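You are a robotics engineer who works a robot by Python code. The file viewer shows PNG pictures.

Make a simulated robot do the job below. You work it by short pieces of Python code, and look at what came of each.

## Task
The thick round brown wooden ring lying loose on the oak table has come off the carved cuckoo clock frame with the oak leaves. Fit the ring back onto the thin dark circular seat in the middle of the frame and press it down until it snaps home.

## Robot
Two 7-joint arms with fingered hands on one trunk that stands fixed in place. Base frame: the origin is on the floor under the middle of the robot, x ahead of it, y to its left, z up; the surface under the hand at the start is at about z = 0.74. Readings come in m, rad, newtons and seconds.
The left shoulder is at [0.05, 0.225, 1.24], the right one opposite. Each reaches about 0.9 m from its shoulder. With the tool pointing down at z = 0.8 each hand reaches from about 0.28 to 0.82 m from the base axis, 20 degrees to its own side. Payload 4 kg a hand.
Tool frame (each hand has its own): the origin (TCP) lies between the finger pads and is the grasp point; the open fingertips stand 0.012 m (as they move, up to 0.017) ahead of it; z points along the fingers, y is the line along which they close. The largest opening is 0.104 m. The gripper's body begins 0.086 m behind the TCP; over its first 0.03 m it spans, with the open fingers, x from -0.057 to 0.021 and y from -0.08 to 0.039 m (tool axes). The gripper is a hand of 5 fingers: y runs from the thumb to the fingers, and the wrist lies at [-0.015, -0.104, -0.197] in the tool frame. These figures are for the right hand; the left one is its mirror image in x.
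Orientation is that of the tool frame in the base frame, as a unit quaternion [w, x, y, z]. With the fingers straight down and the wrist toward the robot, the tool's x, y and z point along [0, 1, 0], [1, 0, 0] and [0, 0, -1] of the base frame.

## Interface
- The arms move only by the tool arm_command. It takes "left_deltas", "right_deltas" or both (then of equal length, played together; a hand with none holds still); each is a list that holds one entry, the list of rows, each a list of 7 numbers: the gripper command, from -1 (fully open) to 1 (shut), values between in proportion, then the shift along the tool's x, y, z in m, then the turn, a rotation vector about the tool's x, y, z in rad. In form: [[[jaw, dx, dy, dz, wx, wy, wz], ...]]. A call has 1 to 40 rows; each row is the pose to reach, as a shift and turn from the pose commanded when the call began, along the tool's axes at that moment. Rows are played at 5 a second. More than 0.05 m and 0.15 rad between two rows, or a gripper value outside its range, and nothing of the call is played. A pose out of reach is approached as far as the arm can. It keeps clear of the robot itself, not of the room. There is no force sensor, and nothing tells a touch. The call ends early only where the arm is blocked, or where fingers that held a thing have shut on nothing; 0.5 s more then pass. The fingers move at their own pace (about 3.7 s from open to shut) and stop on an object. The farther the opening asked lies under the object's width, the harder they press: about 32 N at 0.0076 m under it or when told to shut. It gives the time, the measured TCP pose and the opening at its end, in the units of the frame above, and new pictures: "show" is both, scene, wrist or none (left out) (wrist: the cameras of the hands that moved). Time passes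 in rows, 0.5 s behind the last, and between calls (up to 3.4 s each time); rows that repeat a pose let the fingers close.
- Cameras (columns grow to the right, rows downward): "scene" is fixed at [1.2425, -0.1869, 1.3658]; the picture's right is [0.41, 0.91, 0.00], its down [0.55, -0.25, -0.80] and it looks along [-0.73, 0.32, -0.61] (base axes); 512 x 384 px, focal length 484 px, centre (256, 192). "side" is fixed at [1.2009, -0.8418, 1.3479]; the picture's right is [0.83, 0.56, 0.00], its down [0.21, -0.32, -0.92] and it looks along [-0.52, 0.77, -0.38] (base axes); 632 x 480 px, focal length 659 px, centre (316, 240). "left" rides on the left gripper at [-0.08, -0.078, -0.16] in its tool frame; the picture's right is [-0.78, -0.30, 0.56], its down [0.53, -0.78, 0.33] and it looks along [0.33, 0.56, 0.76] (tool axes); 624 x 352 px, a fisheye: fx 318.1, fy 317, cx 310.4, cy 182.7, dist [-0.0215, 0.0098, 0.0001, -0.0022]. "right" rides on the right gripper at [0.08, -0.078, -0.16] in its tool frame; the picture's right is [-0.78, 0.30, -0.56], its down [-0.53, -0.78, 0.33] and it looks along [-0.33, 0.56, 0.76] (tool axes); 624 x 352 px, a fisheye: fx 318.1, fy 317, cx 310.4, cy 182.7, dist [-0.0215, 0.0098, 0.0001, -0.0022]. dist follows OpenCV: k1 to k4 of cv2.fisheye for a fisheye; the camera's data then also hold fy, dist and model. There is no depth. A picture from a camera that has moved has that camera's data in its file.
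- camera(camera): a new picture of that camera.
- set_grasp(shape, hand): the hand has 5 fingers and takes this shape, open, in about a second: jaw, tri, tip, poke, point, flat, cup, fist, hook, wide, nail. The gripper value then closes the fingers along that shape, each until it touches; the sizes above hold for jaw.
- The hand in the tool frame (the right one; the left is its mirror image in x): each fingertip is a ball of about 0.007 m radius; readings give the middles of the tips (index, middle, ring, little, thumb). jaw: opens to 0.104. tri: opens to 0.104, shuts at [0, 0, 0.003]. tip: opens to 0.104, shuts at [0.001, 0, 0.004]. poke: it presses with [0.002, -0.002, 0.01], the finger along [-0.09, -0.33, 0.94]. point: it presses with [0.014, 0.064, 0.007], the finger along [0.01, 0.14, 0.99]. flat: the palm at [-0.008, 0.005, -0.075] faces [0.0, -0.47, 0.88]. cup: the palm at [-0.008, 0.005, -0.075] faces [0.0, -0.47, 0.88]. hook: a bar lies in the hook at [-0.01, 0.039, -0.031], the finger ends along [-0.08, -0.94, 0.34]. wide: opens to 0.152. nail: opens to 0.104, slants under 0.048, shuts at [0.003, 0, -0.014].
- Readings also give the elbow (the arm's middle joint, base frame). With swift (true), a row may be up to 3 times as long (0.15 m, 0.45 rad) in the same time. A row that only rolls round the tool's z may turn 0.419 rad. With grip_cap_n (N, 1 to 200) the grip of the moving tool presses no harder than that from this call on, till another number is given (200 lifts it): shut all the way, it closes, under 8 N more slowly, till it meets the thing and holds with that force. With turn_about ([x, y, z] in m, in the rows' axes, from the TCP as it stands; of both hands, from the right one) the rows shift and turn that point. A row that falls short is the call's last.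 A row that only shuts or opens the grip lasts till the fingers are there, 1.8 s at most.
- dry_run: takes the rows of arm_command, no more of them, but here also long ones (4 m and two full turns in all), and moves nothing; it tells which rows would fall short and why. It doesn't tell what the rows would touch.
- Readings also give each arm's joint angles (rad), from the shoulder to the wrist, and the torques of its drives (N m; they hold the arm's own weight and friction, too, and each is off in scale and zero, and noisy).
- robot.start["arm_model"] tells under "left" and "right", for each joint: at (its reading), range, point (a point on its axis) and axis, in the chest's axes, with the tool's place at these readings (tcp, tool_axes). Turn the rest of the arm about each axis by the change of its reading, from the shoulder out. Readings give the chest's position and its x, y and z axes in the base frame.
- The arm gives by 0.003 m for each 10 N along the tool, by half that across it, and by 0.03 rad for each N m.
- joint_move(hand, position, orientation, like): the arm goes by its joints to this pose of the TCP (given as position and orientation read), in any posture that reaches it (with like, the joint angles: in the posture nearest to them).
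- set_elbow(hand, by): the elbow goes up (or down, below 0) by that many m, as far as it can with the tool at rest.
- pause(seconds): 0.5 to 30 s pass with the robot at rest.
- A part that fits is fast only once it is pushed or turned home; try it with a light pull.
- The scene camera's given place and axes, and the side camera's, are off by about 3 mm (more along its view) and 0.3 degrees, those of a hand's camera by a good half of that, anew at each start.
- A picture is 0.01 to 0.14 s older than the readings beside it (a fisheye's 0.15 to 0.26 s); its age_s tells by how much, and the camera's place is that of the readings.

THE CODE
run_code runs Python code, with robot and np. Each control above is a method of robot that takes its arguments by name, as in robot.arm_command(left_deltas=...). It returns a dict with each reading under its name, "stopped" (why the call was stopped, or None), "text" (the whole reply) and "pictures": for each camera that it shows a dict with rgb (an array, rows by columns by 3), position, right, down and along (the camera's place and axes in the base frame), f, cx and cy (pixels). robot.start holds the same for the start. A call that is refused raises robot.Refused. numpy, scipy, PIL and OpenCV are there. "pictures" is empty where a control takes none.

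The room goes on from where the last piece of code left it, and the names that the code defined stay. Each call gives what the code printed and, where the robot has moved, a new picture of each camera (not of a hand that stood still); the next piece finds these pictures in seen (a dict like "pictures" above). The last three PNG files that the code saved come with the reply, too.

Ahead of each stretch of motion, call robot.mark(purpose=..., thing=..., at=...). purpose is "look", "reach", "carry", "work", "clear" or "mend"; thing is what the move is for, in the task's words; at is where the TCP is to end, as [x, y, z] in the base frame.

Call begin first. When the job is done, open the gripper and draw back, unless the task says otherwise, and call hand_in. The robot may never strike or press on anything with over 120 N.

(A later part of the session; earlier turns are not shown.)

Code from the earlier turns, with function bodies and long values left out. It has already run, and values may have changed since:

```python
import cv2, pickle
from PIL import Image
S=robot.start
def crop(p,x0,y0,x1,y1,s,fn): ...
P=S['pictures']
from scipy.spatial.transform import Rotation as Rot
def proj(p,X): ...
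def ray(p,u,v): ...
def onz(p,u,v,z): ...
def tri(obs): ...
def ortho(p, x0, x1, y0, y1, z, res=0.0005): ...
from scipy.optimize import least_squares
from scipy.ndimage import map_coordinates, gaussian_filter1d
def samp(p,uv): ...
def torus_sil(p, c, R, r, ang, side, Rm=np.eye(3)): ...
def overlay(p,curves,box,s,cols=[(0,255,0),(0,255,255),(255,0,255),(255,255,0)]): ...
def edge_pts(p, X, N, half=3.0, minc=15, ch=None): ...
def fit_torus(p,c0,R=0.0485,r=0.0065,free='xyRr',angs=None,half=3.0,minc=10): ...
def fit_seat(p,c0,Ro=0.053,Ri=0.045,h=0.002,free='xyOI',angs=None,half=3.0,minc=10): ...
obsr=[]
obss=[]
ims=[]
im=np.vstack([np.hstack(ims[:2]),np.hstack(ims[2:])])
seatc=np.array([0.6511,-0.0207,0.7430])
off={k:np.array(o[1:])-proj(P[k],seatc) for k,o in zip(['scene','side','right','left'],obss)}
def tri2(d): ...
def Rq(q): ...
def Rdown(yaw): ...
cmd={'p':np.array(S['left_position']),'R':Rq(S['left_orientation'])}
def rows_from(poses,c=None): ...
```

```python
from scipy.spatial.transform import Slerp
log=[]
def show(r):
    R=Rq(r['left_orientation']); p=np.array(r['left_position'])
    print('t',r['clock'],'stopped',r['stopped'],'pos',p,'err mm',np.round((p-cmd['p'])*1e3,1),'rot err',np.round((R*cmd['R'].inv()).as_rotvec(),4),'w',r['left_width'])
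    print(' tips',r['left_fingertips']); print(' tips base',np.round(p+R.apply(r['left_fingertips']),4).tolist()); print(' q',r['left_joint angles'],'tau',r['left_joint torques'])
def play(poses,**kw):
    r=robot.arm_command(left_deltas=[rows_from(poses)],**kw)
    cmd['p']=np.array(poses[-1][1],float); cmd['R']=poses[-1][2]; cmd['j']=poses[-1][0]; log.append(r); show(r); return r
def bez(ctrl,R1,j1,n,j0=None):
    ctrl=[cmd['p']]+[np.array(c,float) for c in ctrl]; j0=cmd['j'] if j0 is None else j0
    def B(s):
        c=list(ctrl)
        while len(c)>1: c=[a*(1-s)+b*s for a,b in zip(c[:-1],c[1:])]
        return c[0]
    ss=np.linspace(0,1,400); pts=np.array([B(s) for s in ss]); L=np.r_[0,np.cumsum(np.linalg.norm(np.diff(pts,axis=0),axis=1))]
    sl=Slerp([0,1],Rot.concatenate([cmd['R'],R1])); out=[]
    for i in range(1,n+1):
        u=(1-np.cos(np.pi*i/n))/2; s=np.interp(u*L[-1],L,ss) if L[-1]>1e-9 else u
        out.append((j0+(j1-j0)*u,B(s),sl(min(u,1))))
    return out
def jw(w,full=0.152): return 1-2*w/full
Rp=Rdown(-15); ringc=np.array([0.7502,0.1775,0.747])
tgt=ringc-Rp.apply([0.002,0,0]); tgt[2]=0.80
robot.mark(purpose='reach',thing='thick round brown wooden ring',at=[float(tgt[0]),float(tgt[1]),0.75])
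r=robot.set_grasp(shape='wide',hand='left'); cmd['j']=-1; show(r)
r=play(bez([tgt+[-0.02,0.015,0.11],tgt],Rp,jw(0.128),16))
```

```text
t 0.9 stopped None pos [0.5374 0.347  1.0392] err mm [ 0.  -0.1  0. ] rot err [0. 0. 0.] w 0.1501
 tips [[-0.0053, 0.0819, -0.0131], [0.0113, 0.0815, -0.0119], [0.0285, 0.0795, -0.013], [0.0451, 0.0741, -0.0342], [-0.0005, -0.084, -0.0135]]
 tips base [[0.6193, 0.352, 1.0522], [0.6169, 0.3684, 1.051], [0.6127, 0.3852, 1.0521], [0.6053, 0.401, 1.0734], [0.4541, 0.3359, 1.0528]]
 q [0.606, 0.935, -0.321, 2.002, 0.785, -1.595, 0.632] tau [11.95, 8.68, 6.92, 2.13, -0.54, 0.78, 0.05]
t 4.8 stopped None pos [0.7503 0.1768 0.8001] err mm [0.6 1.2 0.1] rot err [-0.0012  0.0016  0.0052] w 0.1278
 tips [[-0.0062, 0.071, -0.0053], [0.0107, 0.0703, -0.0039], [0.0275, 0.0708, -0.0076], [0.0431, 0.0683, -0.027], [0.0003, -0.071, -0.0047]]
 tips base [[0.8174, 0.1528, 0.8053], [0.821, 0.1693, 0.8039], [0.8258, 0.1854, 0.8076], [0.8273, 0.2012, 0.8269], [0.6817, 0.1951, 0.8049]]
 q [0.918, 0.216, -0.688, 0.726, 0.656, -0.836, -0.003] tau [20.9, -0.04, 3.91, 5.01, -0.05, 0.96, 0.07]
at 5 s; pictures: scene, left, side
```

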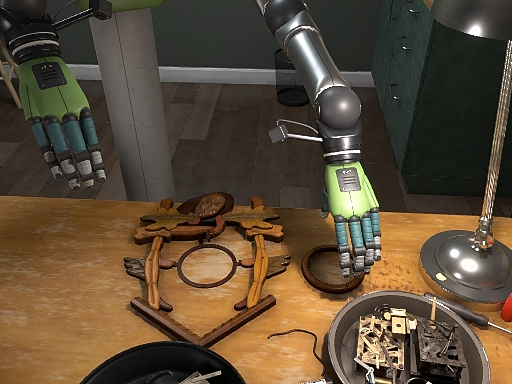

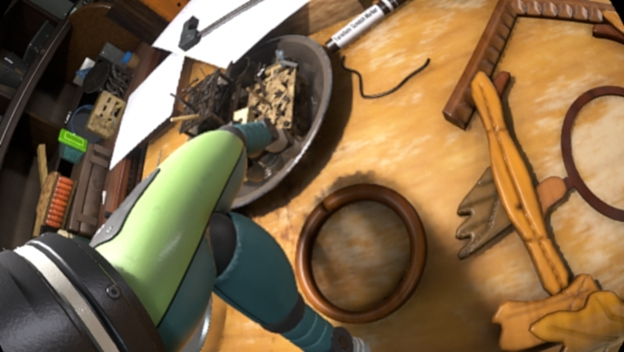

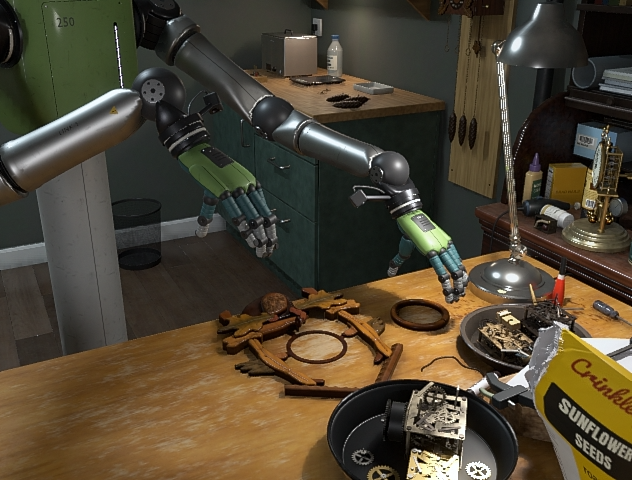

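```python
V1=dict(seen); p=V1['left']
a=fit_torus(p,ringc,R=0.0492,r=0.007,half=5,minc=3); print(a)
a2=fit_torus(p,ringc,R=0.0492,r=0.007,free='xyzr',half=5,minc=3); print(a2)
b=fit_seat(p,seatc,Ro=0.053,Ri=0.0458,h=0.003,free='xyz',half=5); print(b)
c=np.array([a[0][k] for k in 'xyz']); o=(p,*proj(p,c))
print(tri(obsr+[o])); print(tri([obsr[3],o]))
o2=(p,*proj(p,[b[0][k] for k in 'xyz'])); print(tri(obss+[o2]),tri([obss[3],o2]))
ang=np.radians(np.arange(0,360,4.))
r=log[-1]; tips=np.array(r['left_position'])+Rq(r['left_orientation']).apply(r['left_fingertips'])
Image.fromarray(overlay(p,[torus_sil(p,c,a[0]['R'],a[0]['r'],ang,s)[0] for s in (1,-1)]+[tips],(220,100,470,352),4)).save('a.png')
Image.fromarray(np.hstack([overlay(V1['side'],[tips],(370,200,490,340),6),overlay(V1['scene'],[tips],(290,170,400,310),6)])).save('b.png')
```

```text
({'x': 0.7506, 'y': 0.1759, 'z': 0.747, 'R': 0.0477, 'r': 0.007, 'a': 0.0, 'b': 0.0}, 236, 0.3)
({'x': 0.7537, 'y': 0.1777, 'z': 0.7402, 'R': 0.0492, 'r': 0.0072, 'a': 0.0, 'b': 0.0}, 236, 0.3)
({'x': 0.6502, 'y': -0.0208, 'z': 0.7408, 'O': 0.053, 'I': 0.0458, 'h': 0.003}, 118, 0.1)
(array([0.75043755, 0.1772311 , 0.74652123]), [array([-1. , -0.7]), array([ 1.2, -0.1]), array([0.2, 1.5]), array([-0.6, -0.4]), array([-0.9,  1.4])])
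(array([0.75127017, 0.17640484, 0.74419647]), [array([-0.2, -0.3]), array([0.6, 0.4])])
(array([ 0.65079895, -0.02041419,  0.74312518]), [array([-0.2, -0.8]), array([1.6, 0.4]), array([-0.6,  1.9]), array([-0.2,  0. ]), array([ 0.1, -1.6])]) (array([ 0.65025515, -0.01969068,  0.74370402]), [array([-0.3,  0.3]), array([ 0.4, -0.7])])
at 5 s; pictures: a.png, b.png
```

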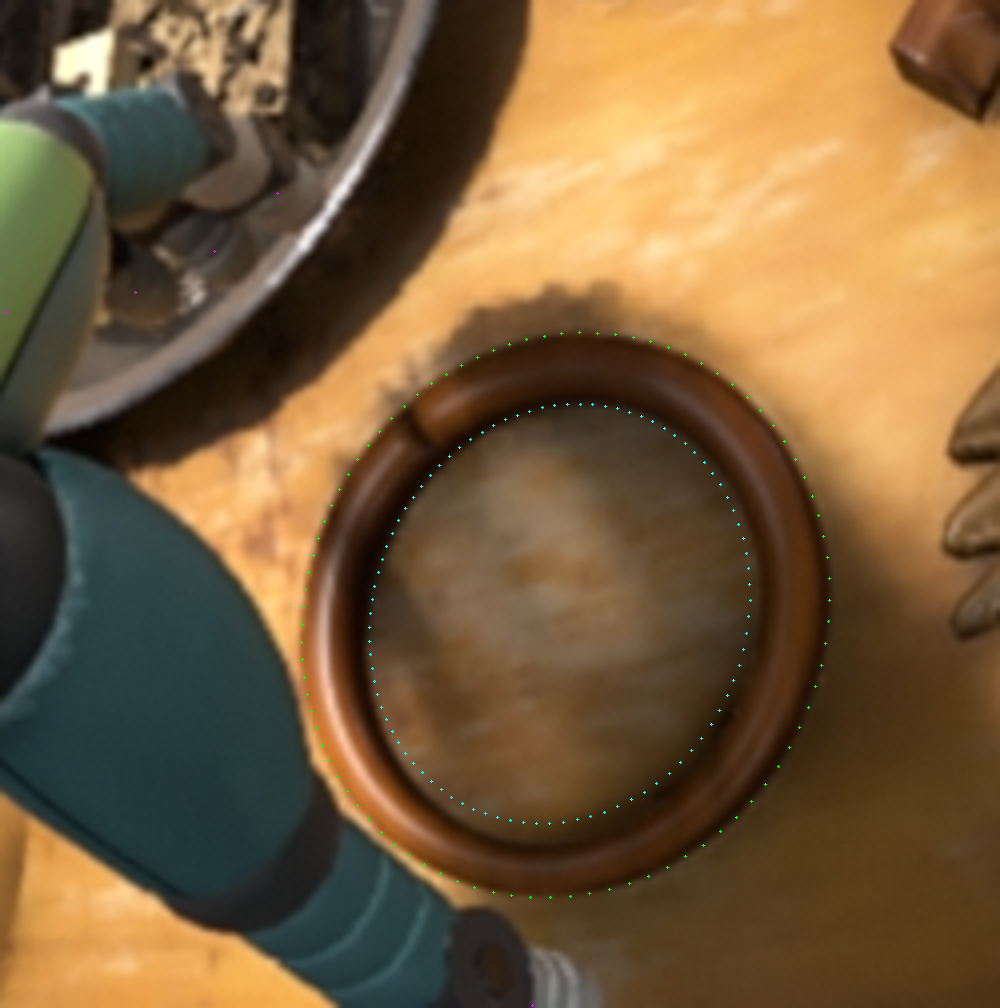

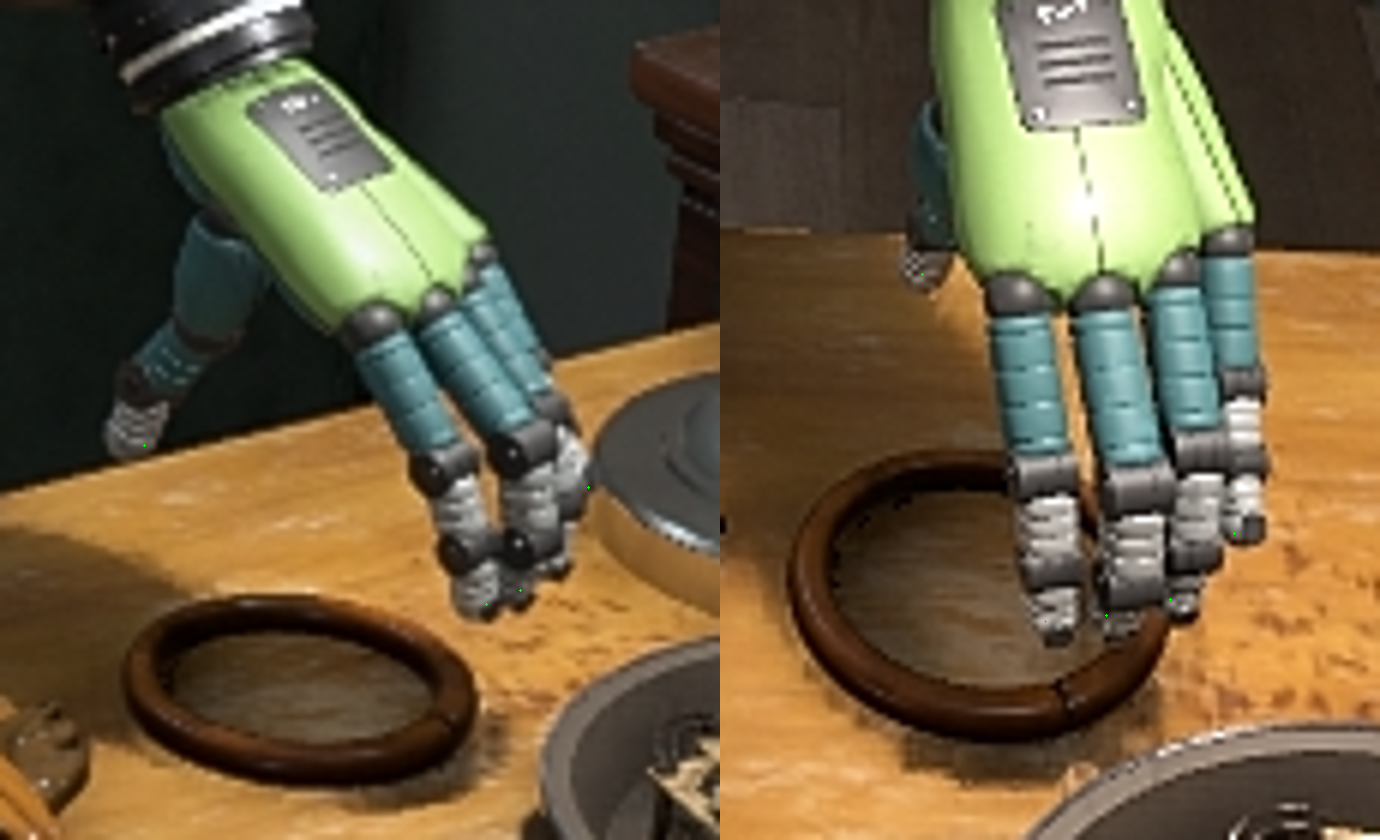

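```python
for z in (0.76,0.77,0.78):
    print(z,'L',[np.round(onz(p,220+u/4,100+v/4,z)[:2],3).tolist() for u,v in [(436,10),(395,130),(310,260),(200,370),(70,428)]])
    print('  S',[np.round(onz(V1['scene'],290+(u-720)/6,170+v/6,z)[:2],3).tolist() for u,v in [(1020,838),(1100,765),(1200,728),(1300,718)]])
```

```text
0.76 L [[0.867, 0.107], [0.85, 0.133], [0.842, 0.166], [0.844, 0.202], [0.864, 0.24]]
  S [[0.847, 0.133], [0.835, 0.166], [0.835, 0.198], [0.843, 0.225]]
0.77 L [[0.856, 0.107], [0.84, 0.132], [0.833, 0.164], [0.835, 0.198], [0.853, 0.234]]
  S [[0.853, 0.128], [0.841, 0.16], [0.842, 0.191], [0.849, 0.218]]
0.78 L [[0.846, 0.108], [0.831, 0.132], [0.824, 0.162], [0.825, 0.194], [0.843, 0.228]]
  S [[0.86, 0.123], [0.848, 0.154], [0.848, 0.185], [0.856, 0.211]]
at 5 s; pictures: none, as the robot has not moved
```

```python
ringc=np.array([0.7505,0.1762,0.747])
g=ringc-Rp.apply([0.002,0.002,0]); g[2]=0.7495
robot.mark(purpose='reach',thing='thick round brown wooden ring',at=g.tolist())
poses=bez([np.r_[g[:2],0.79],g],Rp,jw(0.120),7)
poses=[(jw(0.120),q,R) for j,q,R in poses]
r=play(poses,grip_cap_n=20)
```

```text
t 6.6 stopped None pos [0.7473 0.1752 0.7492] err mm [-0.8  0.4 -0.3] rot err [-0.0012  0.0016  0.0008] w 0.1184
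 tips [[-0.0064, 0.0671, -0.0016], [0.011, 0.067, -0.0013], [0.0271, 0.0671, -0.0044], [0.0427, 0.0648, -0.0252], [0.0, -0.0669, -0.0017]]
 tips base [[0.8105, 0.1517, 0.7507], [0.8149, 0.1685, 0.7504], [0.8191, 0.1841, 0.7535], [0.821, 0.1998, 0.7743], [0.6827, 0.1925, 0.751]]
 q [0.927, 0.14, -0.672, 0.499, 0.703, -0.679, -0.131] tau [20.72, -0.37, 2.53, 5.16, 0.09, 0.92, 0.05]
at 7 s; pictures: scene, left, side
```

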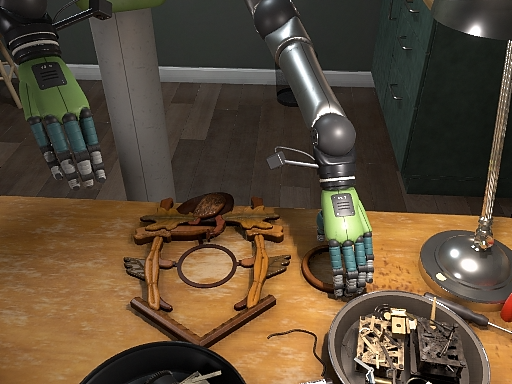

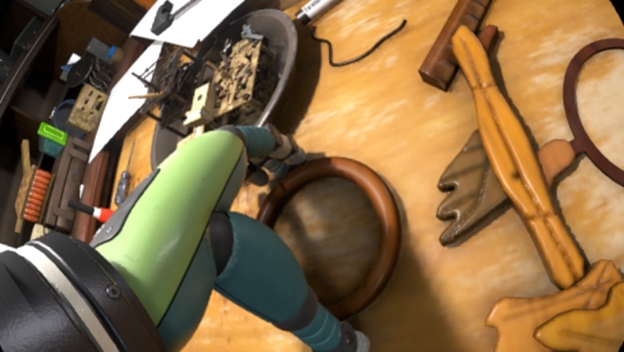

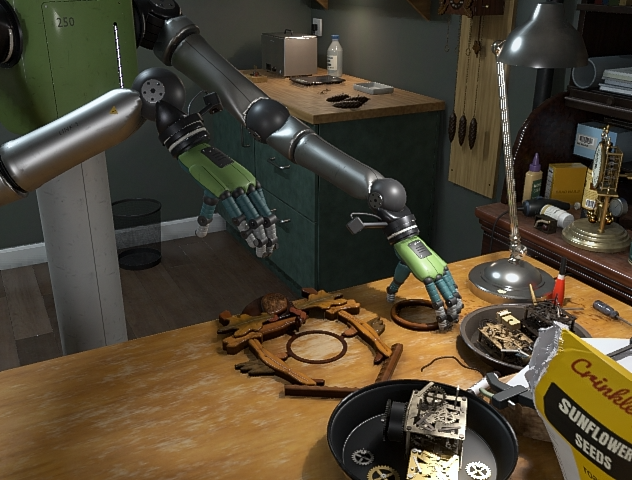

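```python
V2=dict(seen); p=V2['left']
def tipsb(r): return np.array(r['left_position'])+Rq(r['left_orientation']).apply(r['left_fingertips'])
def gam(im,g=0.65): return (255*(im/255.)**g).astype(np.uint8)
tips=tipsb(log[-1])
Image.fromarray(gam(overlay(p,[torus_sil(p,ringc,0.0485,0.0065,ang,s)[0] for s in (1,-1)]+[tips],(220,100,470,352),4))).save('a.png')
Image.fromarray(gam(np.hstack([overlay(V2['side'],[tips],(375,260,475,345),8),overlay(V2['scene'],[tips],(295,225,385,310),8)]))).save('b.png')
b=fit_seat(p,seatc,Ro=0.053,Ri=0.0458,h=0.003,free='xyz',half=5); print(b)
print('string end',tri([(V1['left'],429,60),(V2['left'],405,21),(P['left'],420+520/5-.5,20+98/5-.5)]))
# table height by matching ortho pictures
def ncc(a,b):
    a=a-cv2.GaussianBlur(a,(0,0),8); b=b-cv2.GaussianBlur(b,(0,0),8); return (a*b).sum()/np.sqrt((a*a).sum()*(b*b).sum())
for box in [(0.815,0.86,0.0,0.085),(0.65,0.71,-0.02,0.02)]:
  for A,B in [(V1['left'],V2['left']),(P['left'],V2['left']),(P['scene'],V2['left']),(P['right'],V2['left'])]:
    zs=np.arange(0.73,0.752,0.0005)
    sc=[ncc(*[ortho(q,*box,z)[...,1].astype(np.float32) for q in (A,B)]) for z in zs]
    print(box,round(zs[np.argmax(sc)],4),round(max(sc),2))
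```

```text
({'x': 0.652, 'y': -0.0217, 'z': 0.7398, 'O': 0.053, 'I': 0.0458, 'h': 0.003}, 101, 0.12)
string end (array([0.83375841, 0.01260476, 0.73904617]), [array([-0.6, -0.5]), array([ 0.5, -0.5]), array([-0.1,  0.4])])
(0.815, 0.86, 0.0, 0.085) 0.739 0.94
(0.815, 0.86, 0.0, 0.085) 0.737 0.92
(0.815, 0.86, 0.0, 0.085) 0.7395 0.74
(0.815, 0.86, 0.0, 0.085) 0.731 0.45
(0.65, 0.71, -0.02, 0.02) 0.73 0.64
(0.65, 0.71, -0.02, 0.02) 0.737 0.62
(0.65, 0.71, -0.02, 0.02) 0.7395 0.64
(0.65, 0.71, -0.02, 0.02) 0.7445 0.49
at 7 s; pictures: a.png, b.png
```

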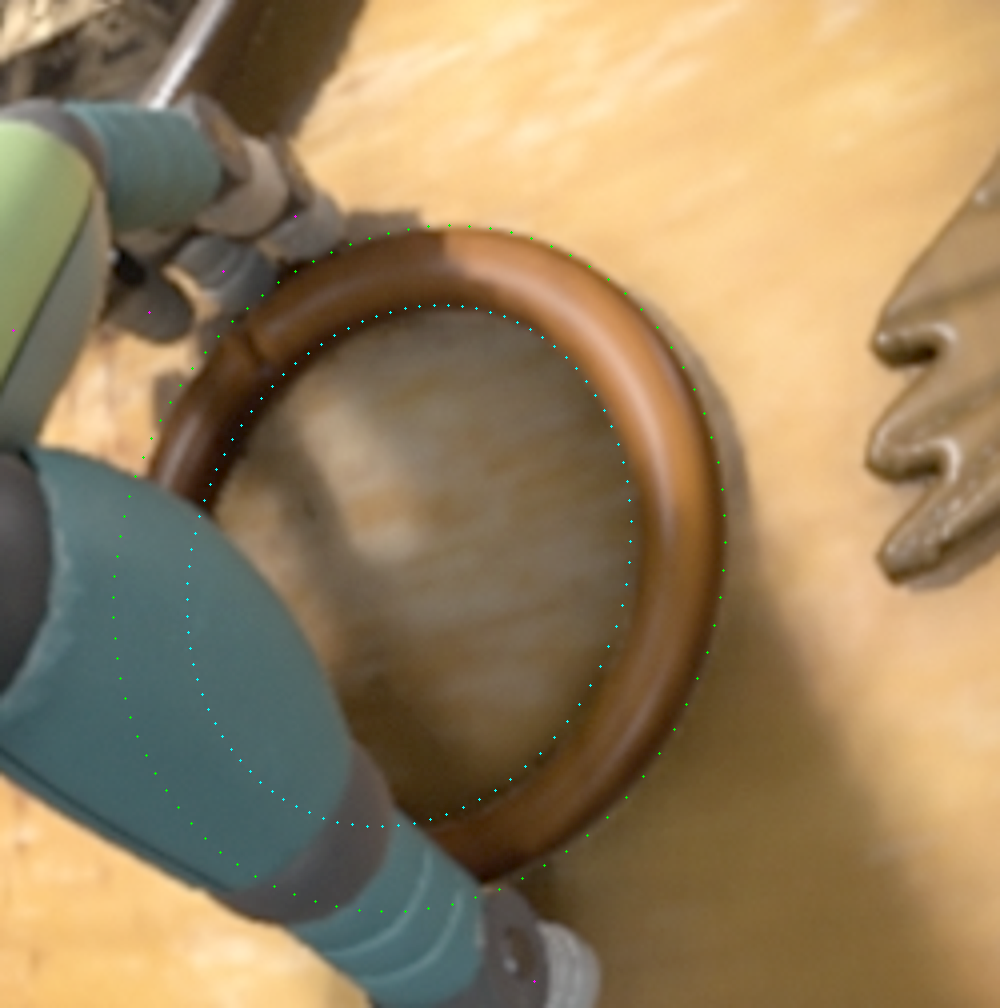

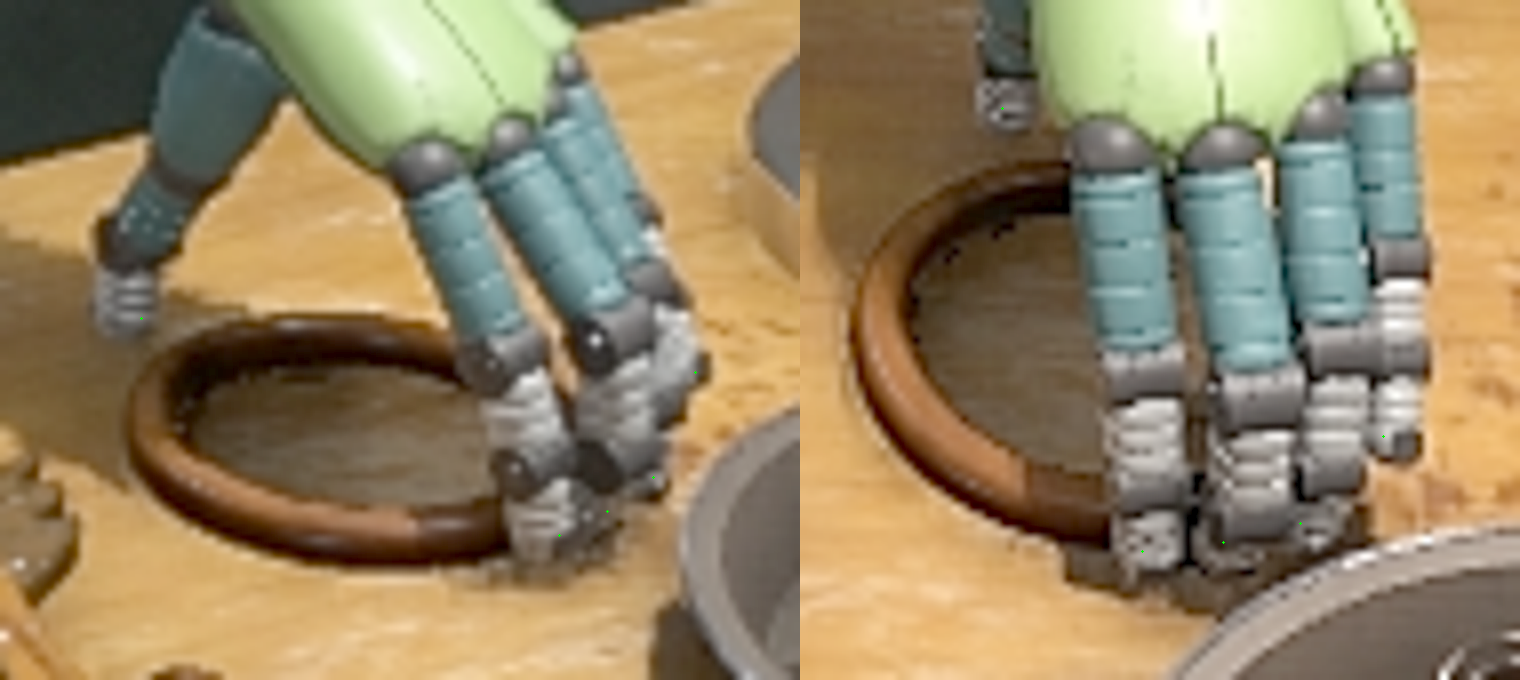

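```python
g2=cmd['p']+Rp.apply([0,0.0035,0.001])
robot.mark(purpose='reach',thing='thick round brown wooden ring',at=g2.tolist())
r=play([(jw(0.112),(cmd['p']+g2)/2,Rp),(jw(0.099),g2,Rp),(jw(0.099),g2,Rp),(jw(0.099),g2,Rp)],grip_cap_n=20)
```

```text
t 7.9 stopped None pos [0.7513 0.1733 0.7503] err mm [-0.1 -0.6  1.8] rot err [0.     0.     0.0008] w 0.1108
 tips [[-0.0059, 0.0598, 0.0013], [0.011, 0.0605, 0.0021], [0.0274, 0.0585, 0.0], [0.0427, 0.0558, -0.0191], [0.0007, -0.0567, 0.0025]]
 tips base [[0.8076, 0.1522, 0.749], [0.8126, 0.1683, 0.7482], [0.8149, 0.1847, 0.7503], [0.8162, 0.2002, 0.7694], [0.6967, 0.1886, 0.7478]]
 q [0.955, 0.117, -0.665, 0.435, 0.721, -0.66, -0.166] tau [19.29, -0.42, 2.11, 4.31, 0.07, 0.7, -0.02]
at 8 s; pictures: scene, left, side
```

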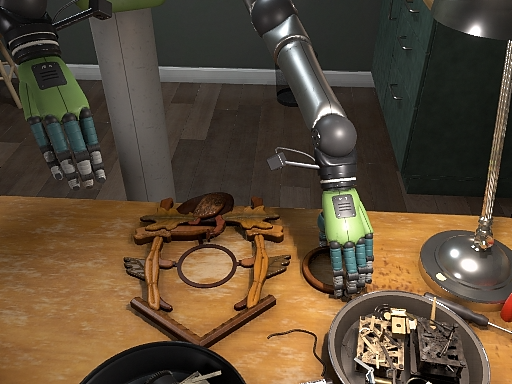

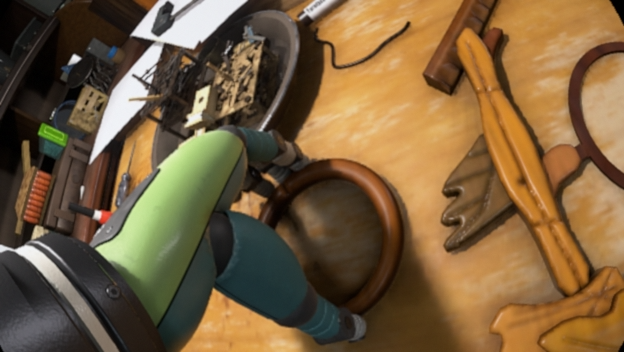

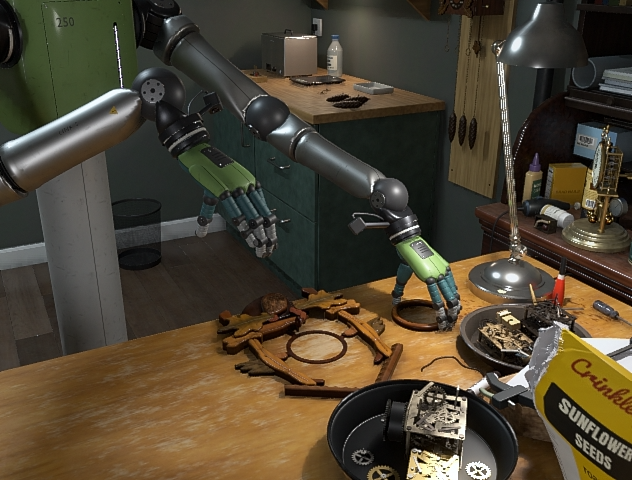

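```python
V3=dict(seen); p=V3['left']
r=robot.camera(camera='left'); print(r.keys()); 
if 'left_position' in r: show(r)
tips=tipsb(log[-1])
Image.fromarray(gam(overlay(p,[tips],(220,100,470,352),4))).save('a.png')
Image.fromarray(gam(np.hstack([overlay(V3['side'],[tips],(375,260,475,345),8),overlay(V3['scene'],[tips],(295,225,385,310),8)]))).save('b.png')
```

```text
dict_keys(['stopped', 'text', 'taken', 'pictures'])
at 8 s; pictures: a.png, b.png
```

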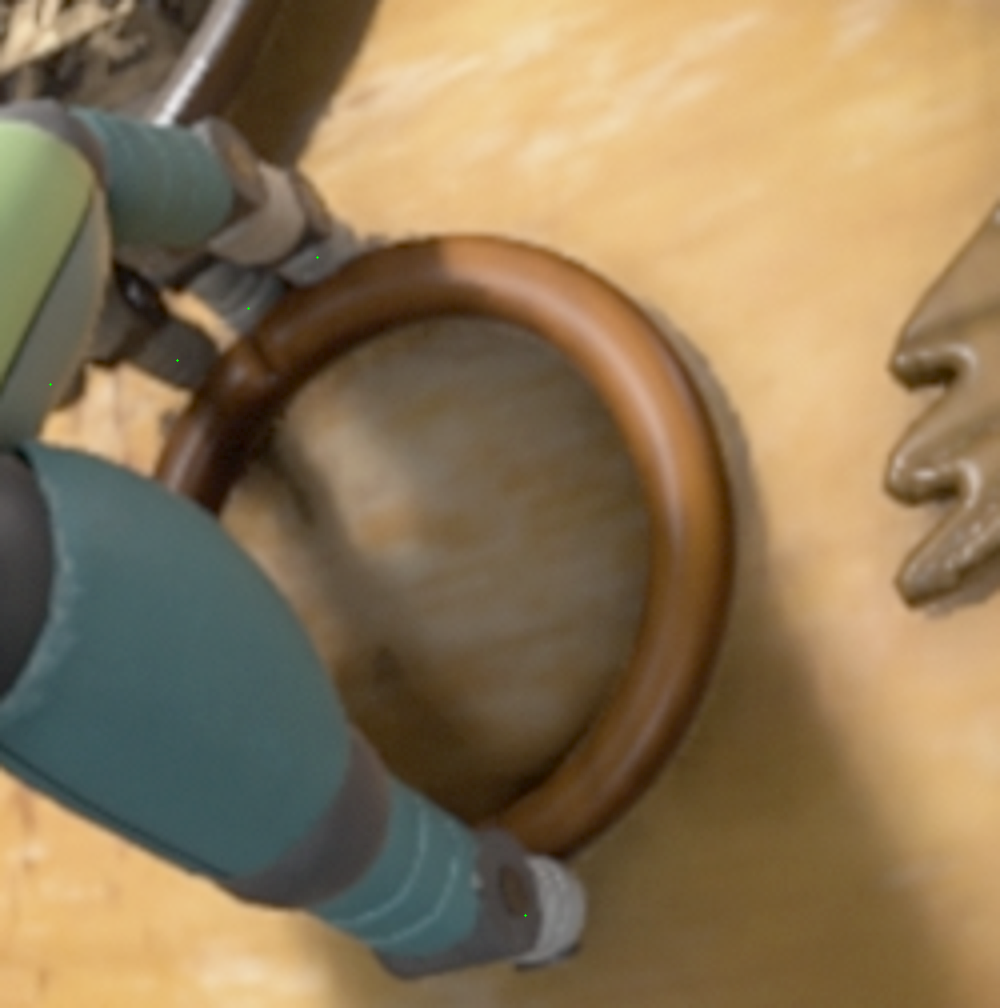

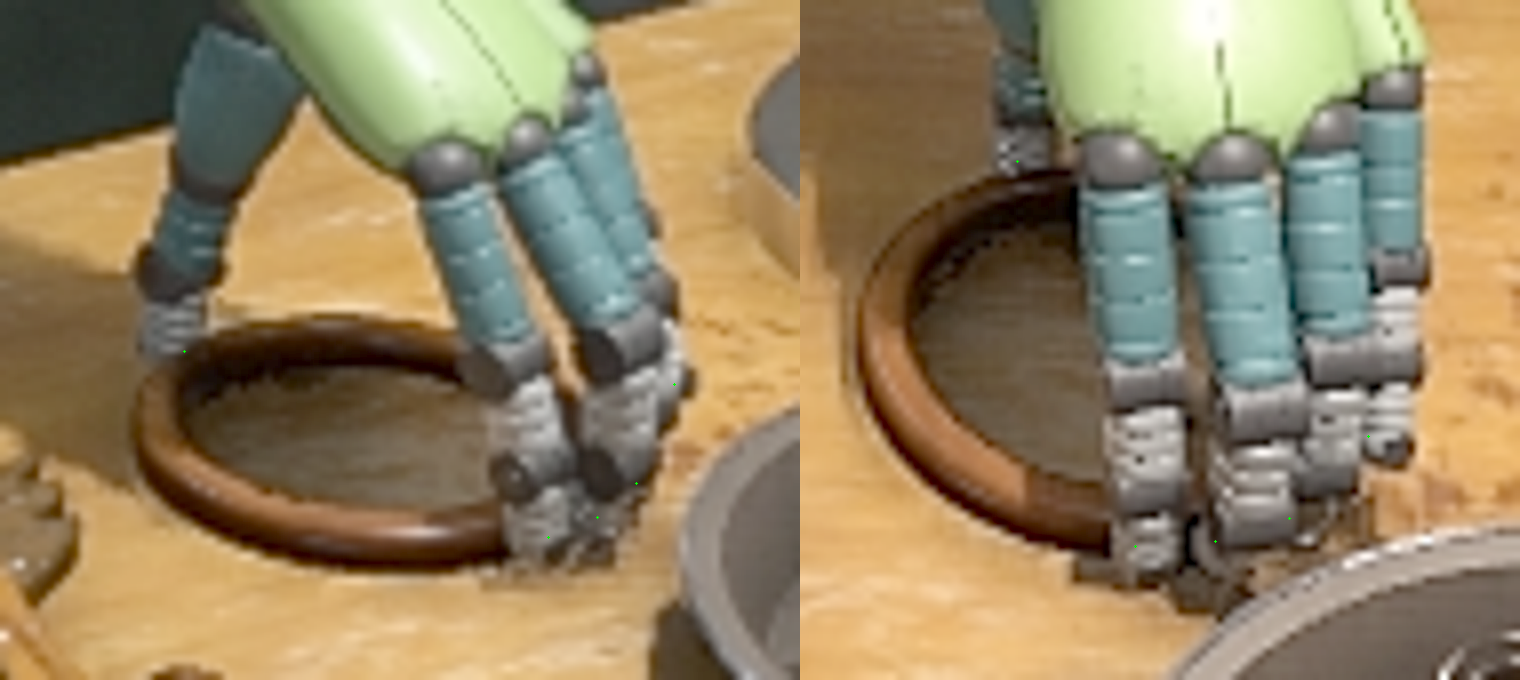

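```python
Rs=Rdown(-64); inhand=np.array([0.003,0.002,0.004])
far=np.array([np.cos(np.radians(-21)),np.sin(np.radians(-21)),0])
t=seatc+0.008*far-Rs.apply(inhand); t[2]=0.795
robot.mark(purpose='carry',thing='thick round brown wooden ring',at=t.tolist())
p0=cmd['p'].copy()
poses=bez([p0+[0,0,0.07],p0+[0,0,0.11],t+[0,0,0.07],t],Rs,cmd['j'],20)
# no turning until the ring is off the table
sl=Slerp([0,1],Rot.concatenate([Rp,Rs]))
poses=[(j,q,sl((1-np.cos(np.pi*np.clip((i-3)/15,0,1)))/2)) for i,(j,q,R) in enumerate(poses)]
print(robot.dry_run(left_deltas=[rows_from(poses)])['text'])
r=play(poses)
```

```text
every row is in reach
left fingertips at the last pose, as now bent (base frame): [[0.676, -0.08, 0.794], [0.692, -0.073, 0.793], [0.705, -0.063, 0.795], [0.718, -0.055, 0.814], [0.63, 0.028, 0.793]]
t 10.1 stopped stopped in row 9 (left hand): the held thing left the tool; the commanded pose is now the measured one pos [0.7244 0.1164 0.84  ] err mm [ 69.4 139.5  45. ] rot err [-0.0035 -0.0029  0.6518] w 0.0952
 tips [[-0.0063, 0.0559, 0.0024], [0.0112, 0.0573, 0.0042], [0.0267, 0.0566, 0.0004], [0.0427, 0.0551, -0.0176], [0.0007, -0.0567, 0.0025]]
 tips base [[0.7715, 0.0857, 0.8379], [0.7806, 0.1007, 0.8361], [0.787, 0.1149, 0.8398], [0.7927, 0.1299, 0.8578], [0.6741, 0.1425, 0.8372]]
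 q [0.897, 0.241, -0.733, 0.955, 0.731, -0.965, -0.075] tau [19.76, 0.95, 4.67, 4.77, 0.15, 0.76, 0.06]
at 10 s; pictures: scene, left, side
```

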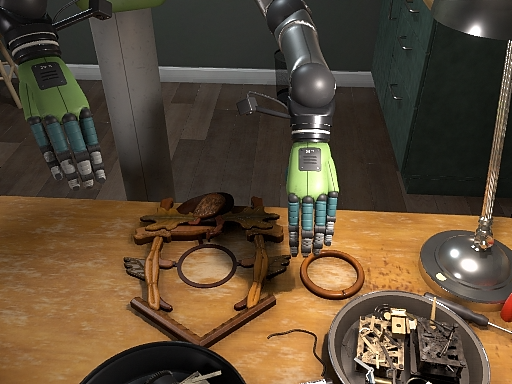

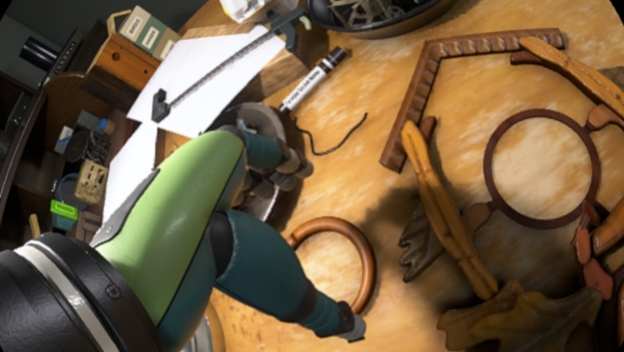

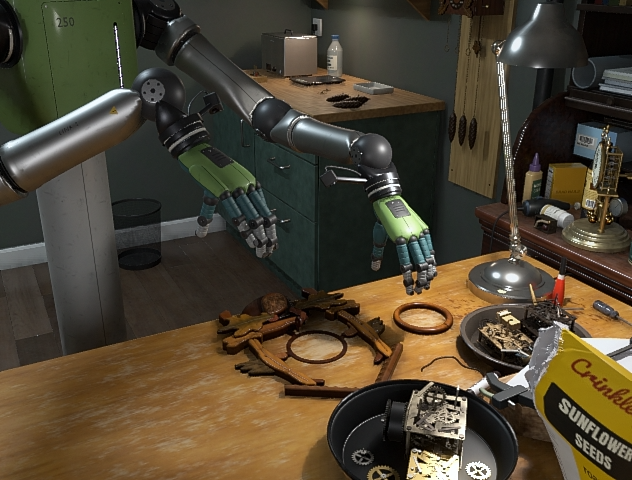

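```python
r=log[-1]; cmd['p']=np.array(r['left_position']); cmd['R']=Rq(r['left_orientation'])
V4=dict(seen); p=V4['left']
for k in ['scene','side']:
    print(k,'start',fit_torus(P[k],[0.751,0.178,0.7465])[0])
    print(k,'now',fit_torus(V4[k],[0.762,0.171,0.7465],half=5))
    print(k,'gripped',fit_torus(V3[k],[0.751,0.178,0.7465],R=0.0493,r=0.007,free='xy',angs=np.radians(np.arange(130,310,3.))))
    print(k,'before grip',fit_torus(V2[k],[0.751,0.178,0.7465],R=0.0493,r=0.007,free='xy',angs=np.radians(np.arange(130,310,3.))))
    print(k,'seat',fit_seat(V4[k],[0.651,-0.021,0.742],h=0.003))
print(fit_torus(p,[0.762,0.171,0.745],half=6,angs=np.radians(np.arange(-150,0,3.))))
print(fit_seat(p,[0.651,-0.021,0.741],Ro=0.053,Ri=0.0458,h=0.003,free='xyOIh',half=5))
Image.fromarray(gam(overlay(p,[],(220,100,470,352),4))).save('a.png')
Image.fromarray(gam(overlay(p,[],(450,90,624,300),5),0.55)).save('b.png')
Image.fromarray(gam(np.hstack([overlay(V4['side'],[],(360,225,470,345),7),overlay(V4['scene'],[],(280,190,380,310),7)]))).save('c.png')
```

```text
scene start {'x': 0.7527, 'y': 0.178, 'z': 0.7465, 'R': 0.0493, 'r': 0.0069, 'a': 0.0, 'b': 0.0}
scene now ({'x': 0.7635, 'y': 0.1695, 'z': 0.7465, 'R': 0.0494, 'r': 0.0069, 'a': 0.0, 'b': 0.0}, 234, 0.28)
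scene gripped ({'x': 0.7561, 'y': 0.1773, 'z': 0.7465, 'R': 0.0493, 'r': 0.007, 'a': 0.0, 'b': 0.0}, 70, 0.19)
scene before grip ({'x': 0.7538, 'y': 0.1777, 'z': 0.7465, 'R': 0.0493, 'r': 0.007, 'a': 0.0, 'b': 0.0}, 69, 0.2)
scene seat ({'x': 0.6517, 'y': -0.0204, 'z': 0.742, 'O': 0.0531, 'I': 0.0458, 'h': 0.003}, 230, 0.1)
side start {'x': 0.7487, 'y': 0.1757, 'z': 0.7465, 'R': 0.0492, 'r': 0.007, 'a': 0.0, 'b': 0.0}
side now ({'x': 0.7595, 'y': 0.1672, 'z': 0.7465, 'R': 0.0493, 'r': 0.0069, 'a': 0.0, 'b': 0.0}, 239, 0.2)
side gripped ({'x': 0.752, 'y': 0.1751, 'z': 0.7465, 'R': 0.0493, 'r': 0.007, 'a': 0.0, 'b': 0.0}, 73, 0.2)
side before grip ({'x': 0.7498, 'y': 0.1756, 'z': 0.7465, 'R': 0.0493, 'r': 0.007, 'a': 0.0, 'b': 0.0}, 77, 0.11)
side seat ({'x': 0.6467, 'y': -0.0192, 'z': 0.742, 'O': 0.053, 'I': 0.0461, 'h': 0.003}, 232, 0.1)
({'x': 0.7599, 'y': 0.1566, 'z': 0.745, 'R': 0.0419, 'r': 0.0017, 'a': 0.0, 'b': 0.0}, 100, 0.28)
({'x': 0.6438, 'y': -0.0288, 'z': 0.741, 'O': 0.0536, 'I': 0.0461, 'h': 0.0027}, 226, 0.1)
at 10 s; pictures: a.png, b.png, c.png
```

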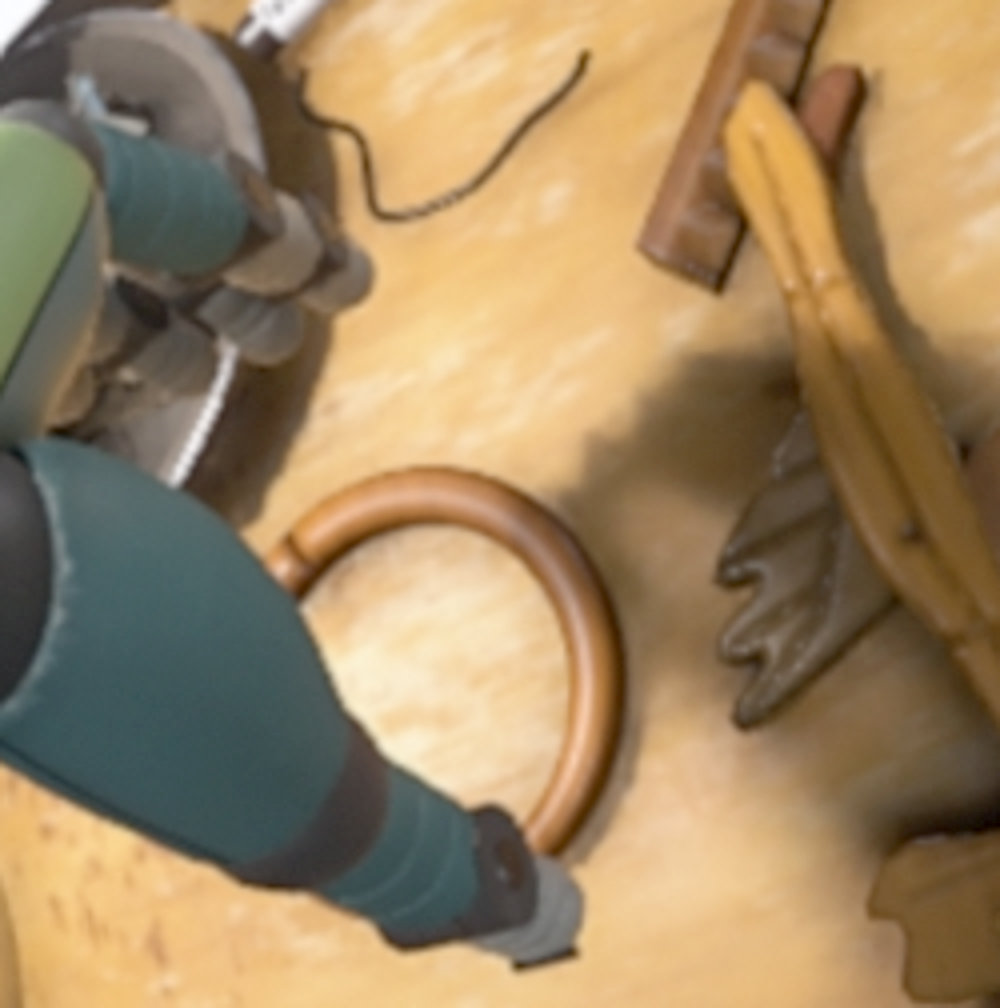

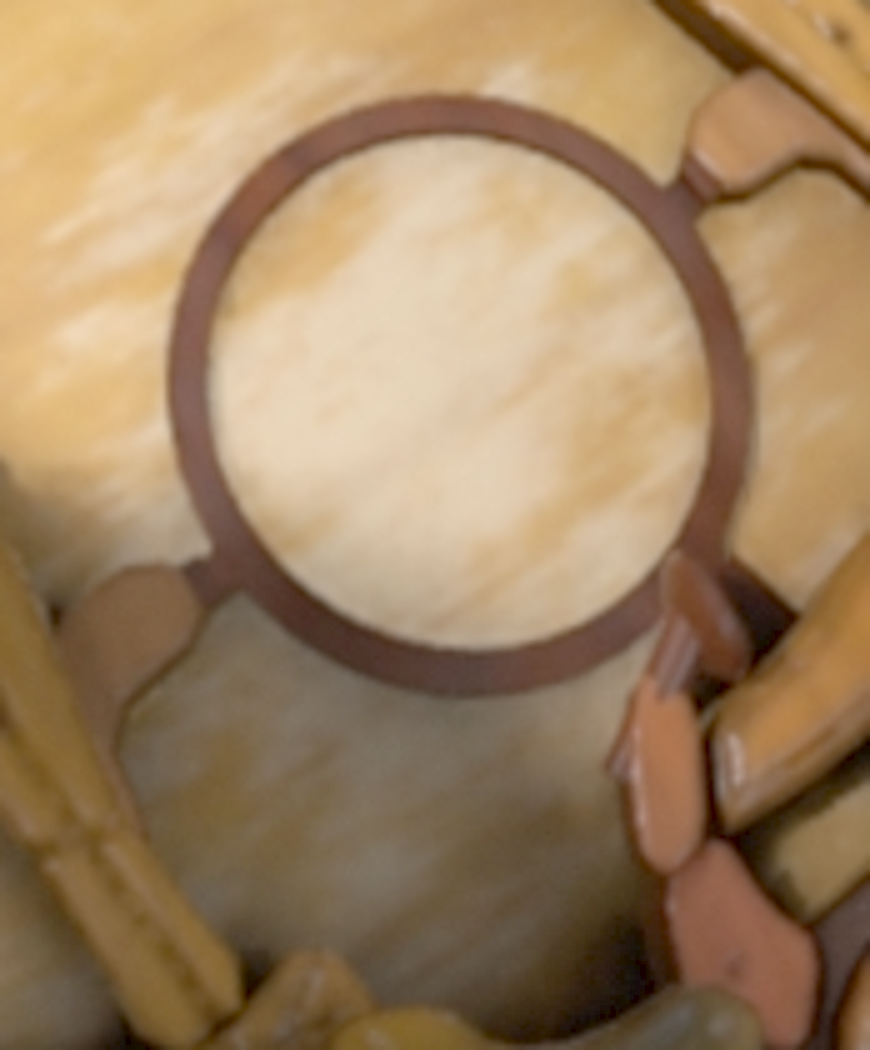

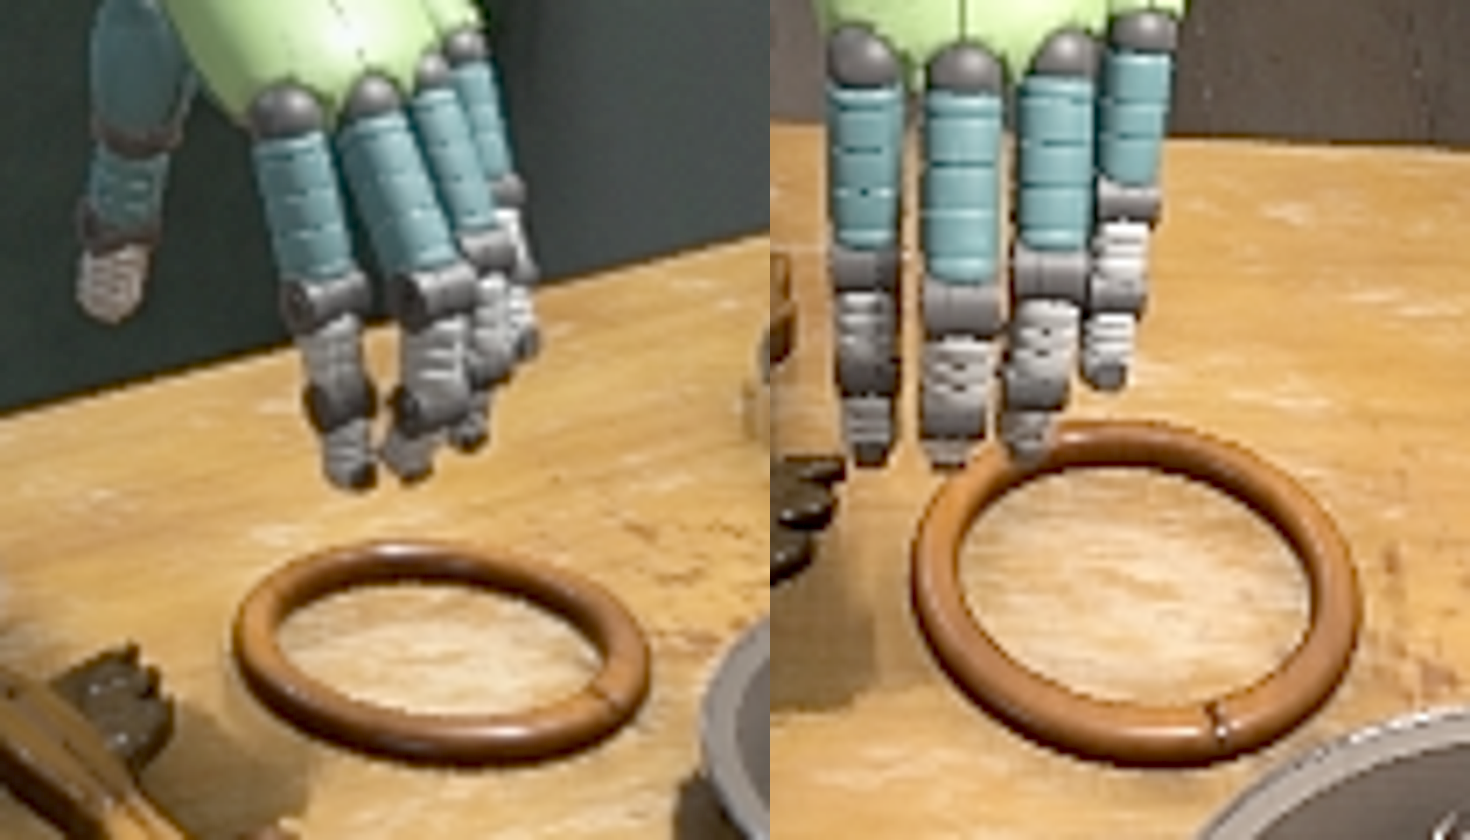

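```python
r=robot.camera(camera='left'); p=r['pictures']['left']; V4b=p
print(p['position'],V4['left']['position'])
# tool pose from the camera's data
r0=log[1]; R0=Rq(r0['left_orientation']); pc=V1['left']
camt=R0.inv().apply(pc['position']-np.array(r0['left_position'])); camR=R0.inv()*Rot.from_matrix(np.stack([pc['right'],pc['down'],pc['along']],1))
def tool_of(p):
    R=Rot.from_matrix(np.stack([p['right'],p['down'],p['along']],1))*camR.inv(); return p['position']-R.apply(camt),R
tp,tR=tool_of(p); print(camt,tp,(tR*cmd['R'].inv()).as_rotvec())
print(fit_seat(p,[0.651,-0.021,0.741],Ro=0.053,Ri=0.0458,h=0.003,free='xyz',half=5))
a=fit_torus(p,[0.762,0.168,0.744],R=0.0493,r=0.006,free='xyr',half=5,angs=np.radians(np.arange(-170,-5,3.))); print(a)
c=np.array([a[0][k] for k in 'xyz'])
Image.fromarray(gam(overlay(p,[torus_sil(p,c,a[0]['R'],a[0]['r'],ang,s)[0] for s in (1,-1)]+[tipsb(log[-1])],(220,100,470,352),4))).save('a.png')
```

```text
[0.6169 0.0802 0.9983] [0.6169 0.0802 0.9983]
[-0.07797915 -0.07588361 -0.21128426] [0.72074794 0.11474575 0.7873443 ] [-0.00144814 -0.000674   -0.00285903]
({'x': 0.6436, 'y': -0.0279, 'z': 0.7433, 'O': 0.053, 'I': 0.0458, 'h': 0.003}, 222, 0.1)
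({'x': 0.7624, 'y': 0.1644, 'z': 0.744, 'R': 0.0493, 'r': 0.0015, 'a': 0.0, 'b': 0.0}, 86, 0.54)
at 10 s; pictures: a.png
```

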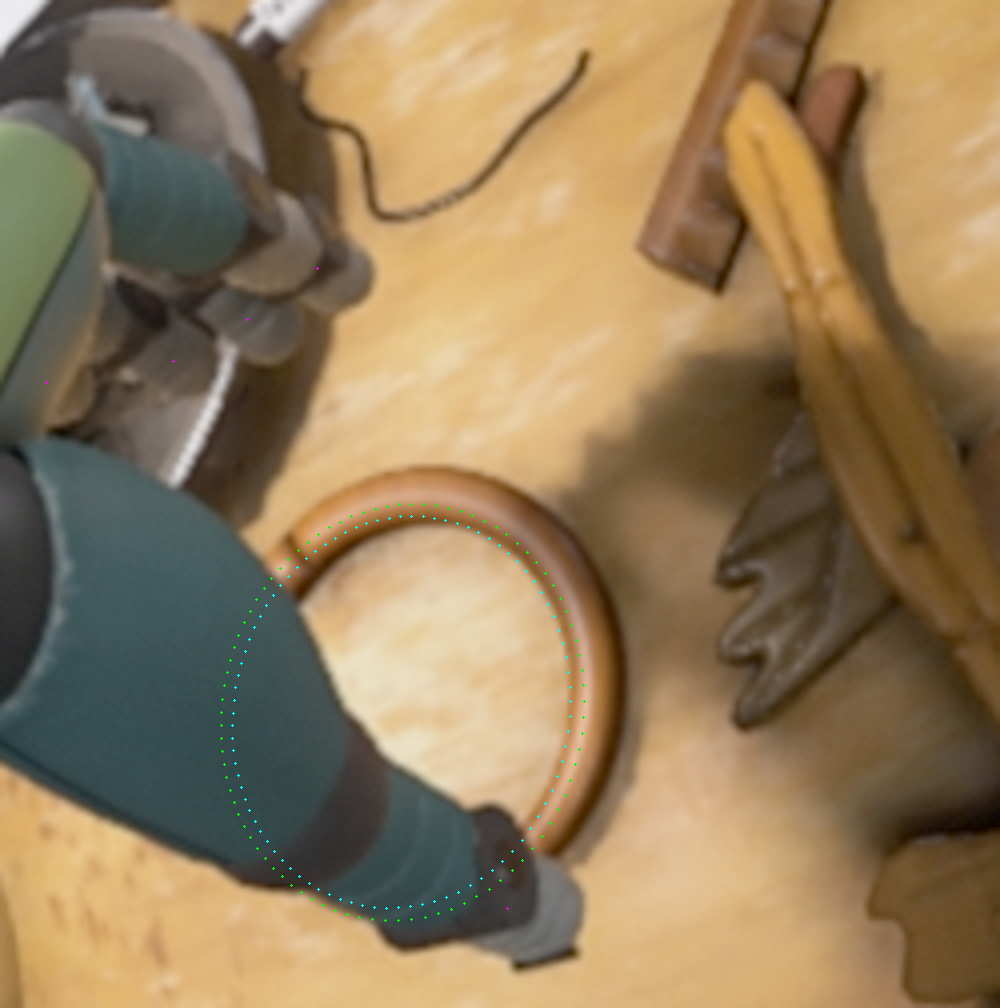

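```python
r0=log[1]; R0=Rq(r0['left_orientation']); pc=V2['left']
camt=R0.inv().apply(pc['position']-np.array(r0['left_position'])); camR=R0.inv()*Rot.from_matrix(np.stack([pc['right'],pc['down'],pc['along']],1)); print(camt)
ringc=np.array([0.7613,0.168,0.746]); Rp=Rdown(-30)
g=ringc-Rp.apply([0.003,0.0493,0]); g[2]=0.775
robot.mark(purpose='mend',thing='thick round brown wooden ring',at=[float(g[0]),float(g[1]),0.745])
r=robot.set_grasp(shape='nail',hand='left'); show(r); cmd['j']=-1
cmd['p']=np.array(r['left_position']); cmd['R']=Rq(r['left_orientation'])
r=play(bez([g+[0,-0.005,0.05],g],Rp,jw(0.026,0.104),14),grip_cap_n=5)
```

```text
[-0.07943015 -0.07768747 -0.15907966]
t 11.0 stopped None pos [0.7242 0.1165 0.84  ] err mm [-0.2  0.1  0. ] rot err [-0.0017 -0.0011 -0.    ] w 0.0948
 tips [[0.0001, 0.0547, 0.0041], [0.0088, -0.0032, -0.0434], [0.0247, -0.0073, -0.0531], [0.0368, -0.0092, -0.0578], [-0.0007, -0.059, 0.0022]]
 tips base [[0.7731, 0.092, 0.8362], [0.7251, 0.126, 0.8834], [0.7285, 0.1421, 0.893], [0.7322, 0.1538, 0.8977], [0.6712, 0.1423, 0.8374]]
 q [0.897, 0.241, -0.731, 0.955, 0.733, -0.965, -0.075] tau [19.63, 0.43, 4.67, 5.04, 0.06, 0.86, 0.05]
t 14.3 stopped None pos [0.7169 0.1911 0.7735] err mm [-0.2  1.  -1.5] rot err [0.0017 0.001  0.    ] w 0.0289
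 tips [[-0.002, 0.0198, -0.0134], [0.0091, -0.004, -0.047], [0.0252, -0.0068, -0.0548], [0.0372, -0.0077, -0.0622], [-0.0011, -0.0228, -0.0157]]
 tips base [[0.7331, 0.1794, 0.7869], [0.718, 0.2009, 0.8205], [0.7237, 0.2162, 0.8283], [0.7289, 0.2271, 0.8358], [0.6966, 0.2015, 0.7892]]
 q [0.843, 0.297, -0.675, 0.791, 0.911, -0.845, -0.403] tau [19.16, 1.59, 3.94, 5.42, 0.19, 0.77, 0.1]
at 14 s; pictures: scene, left, side
```

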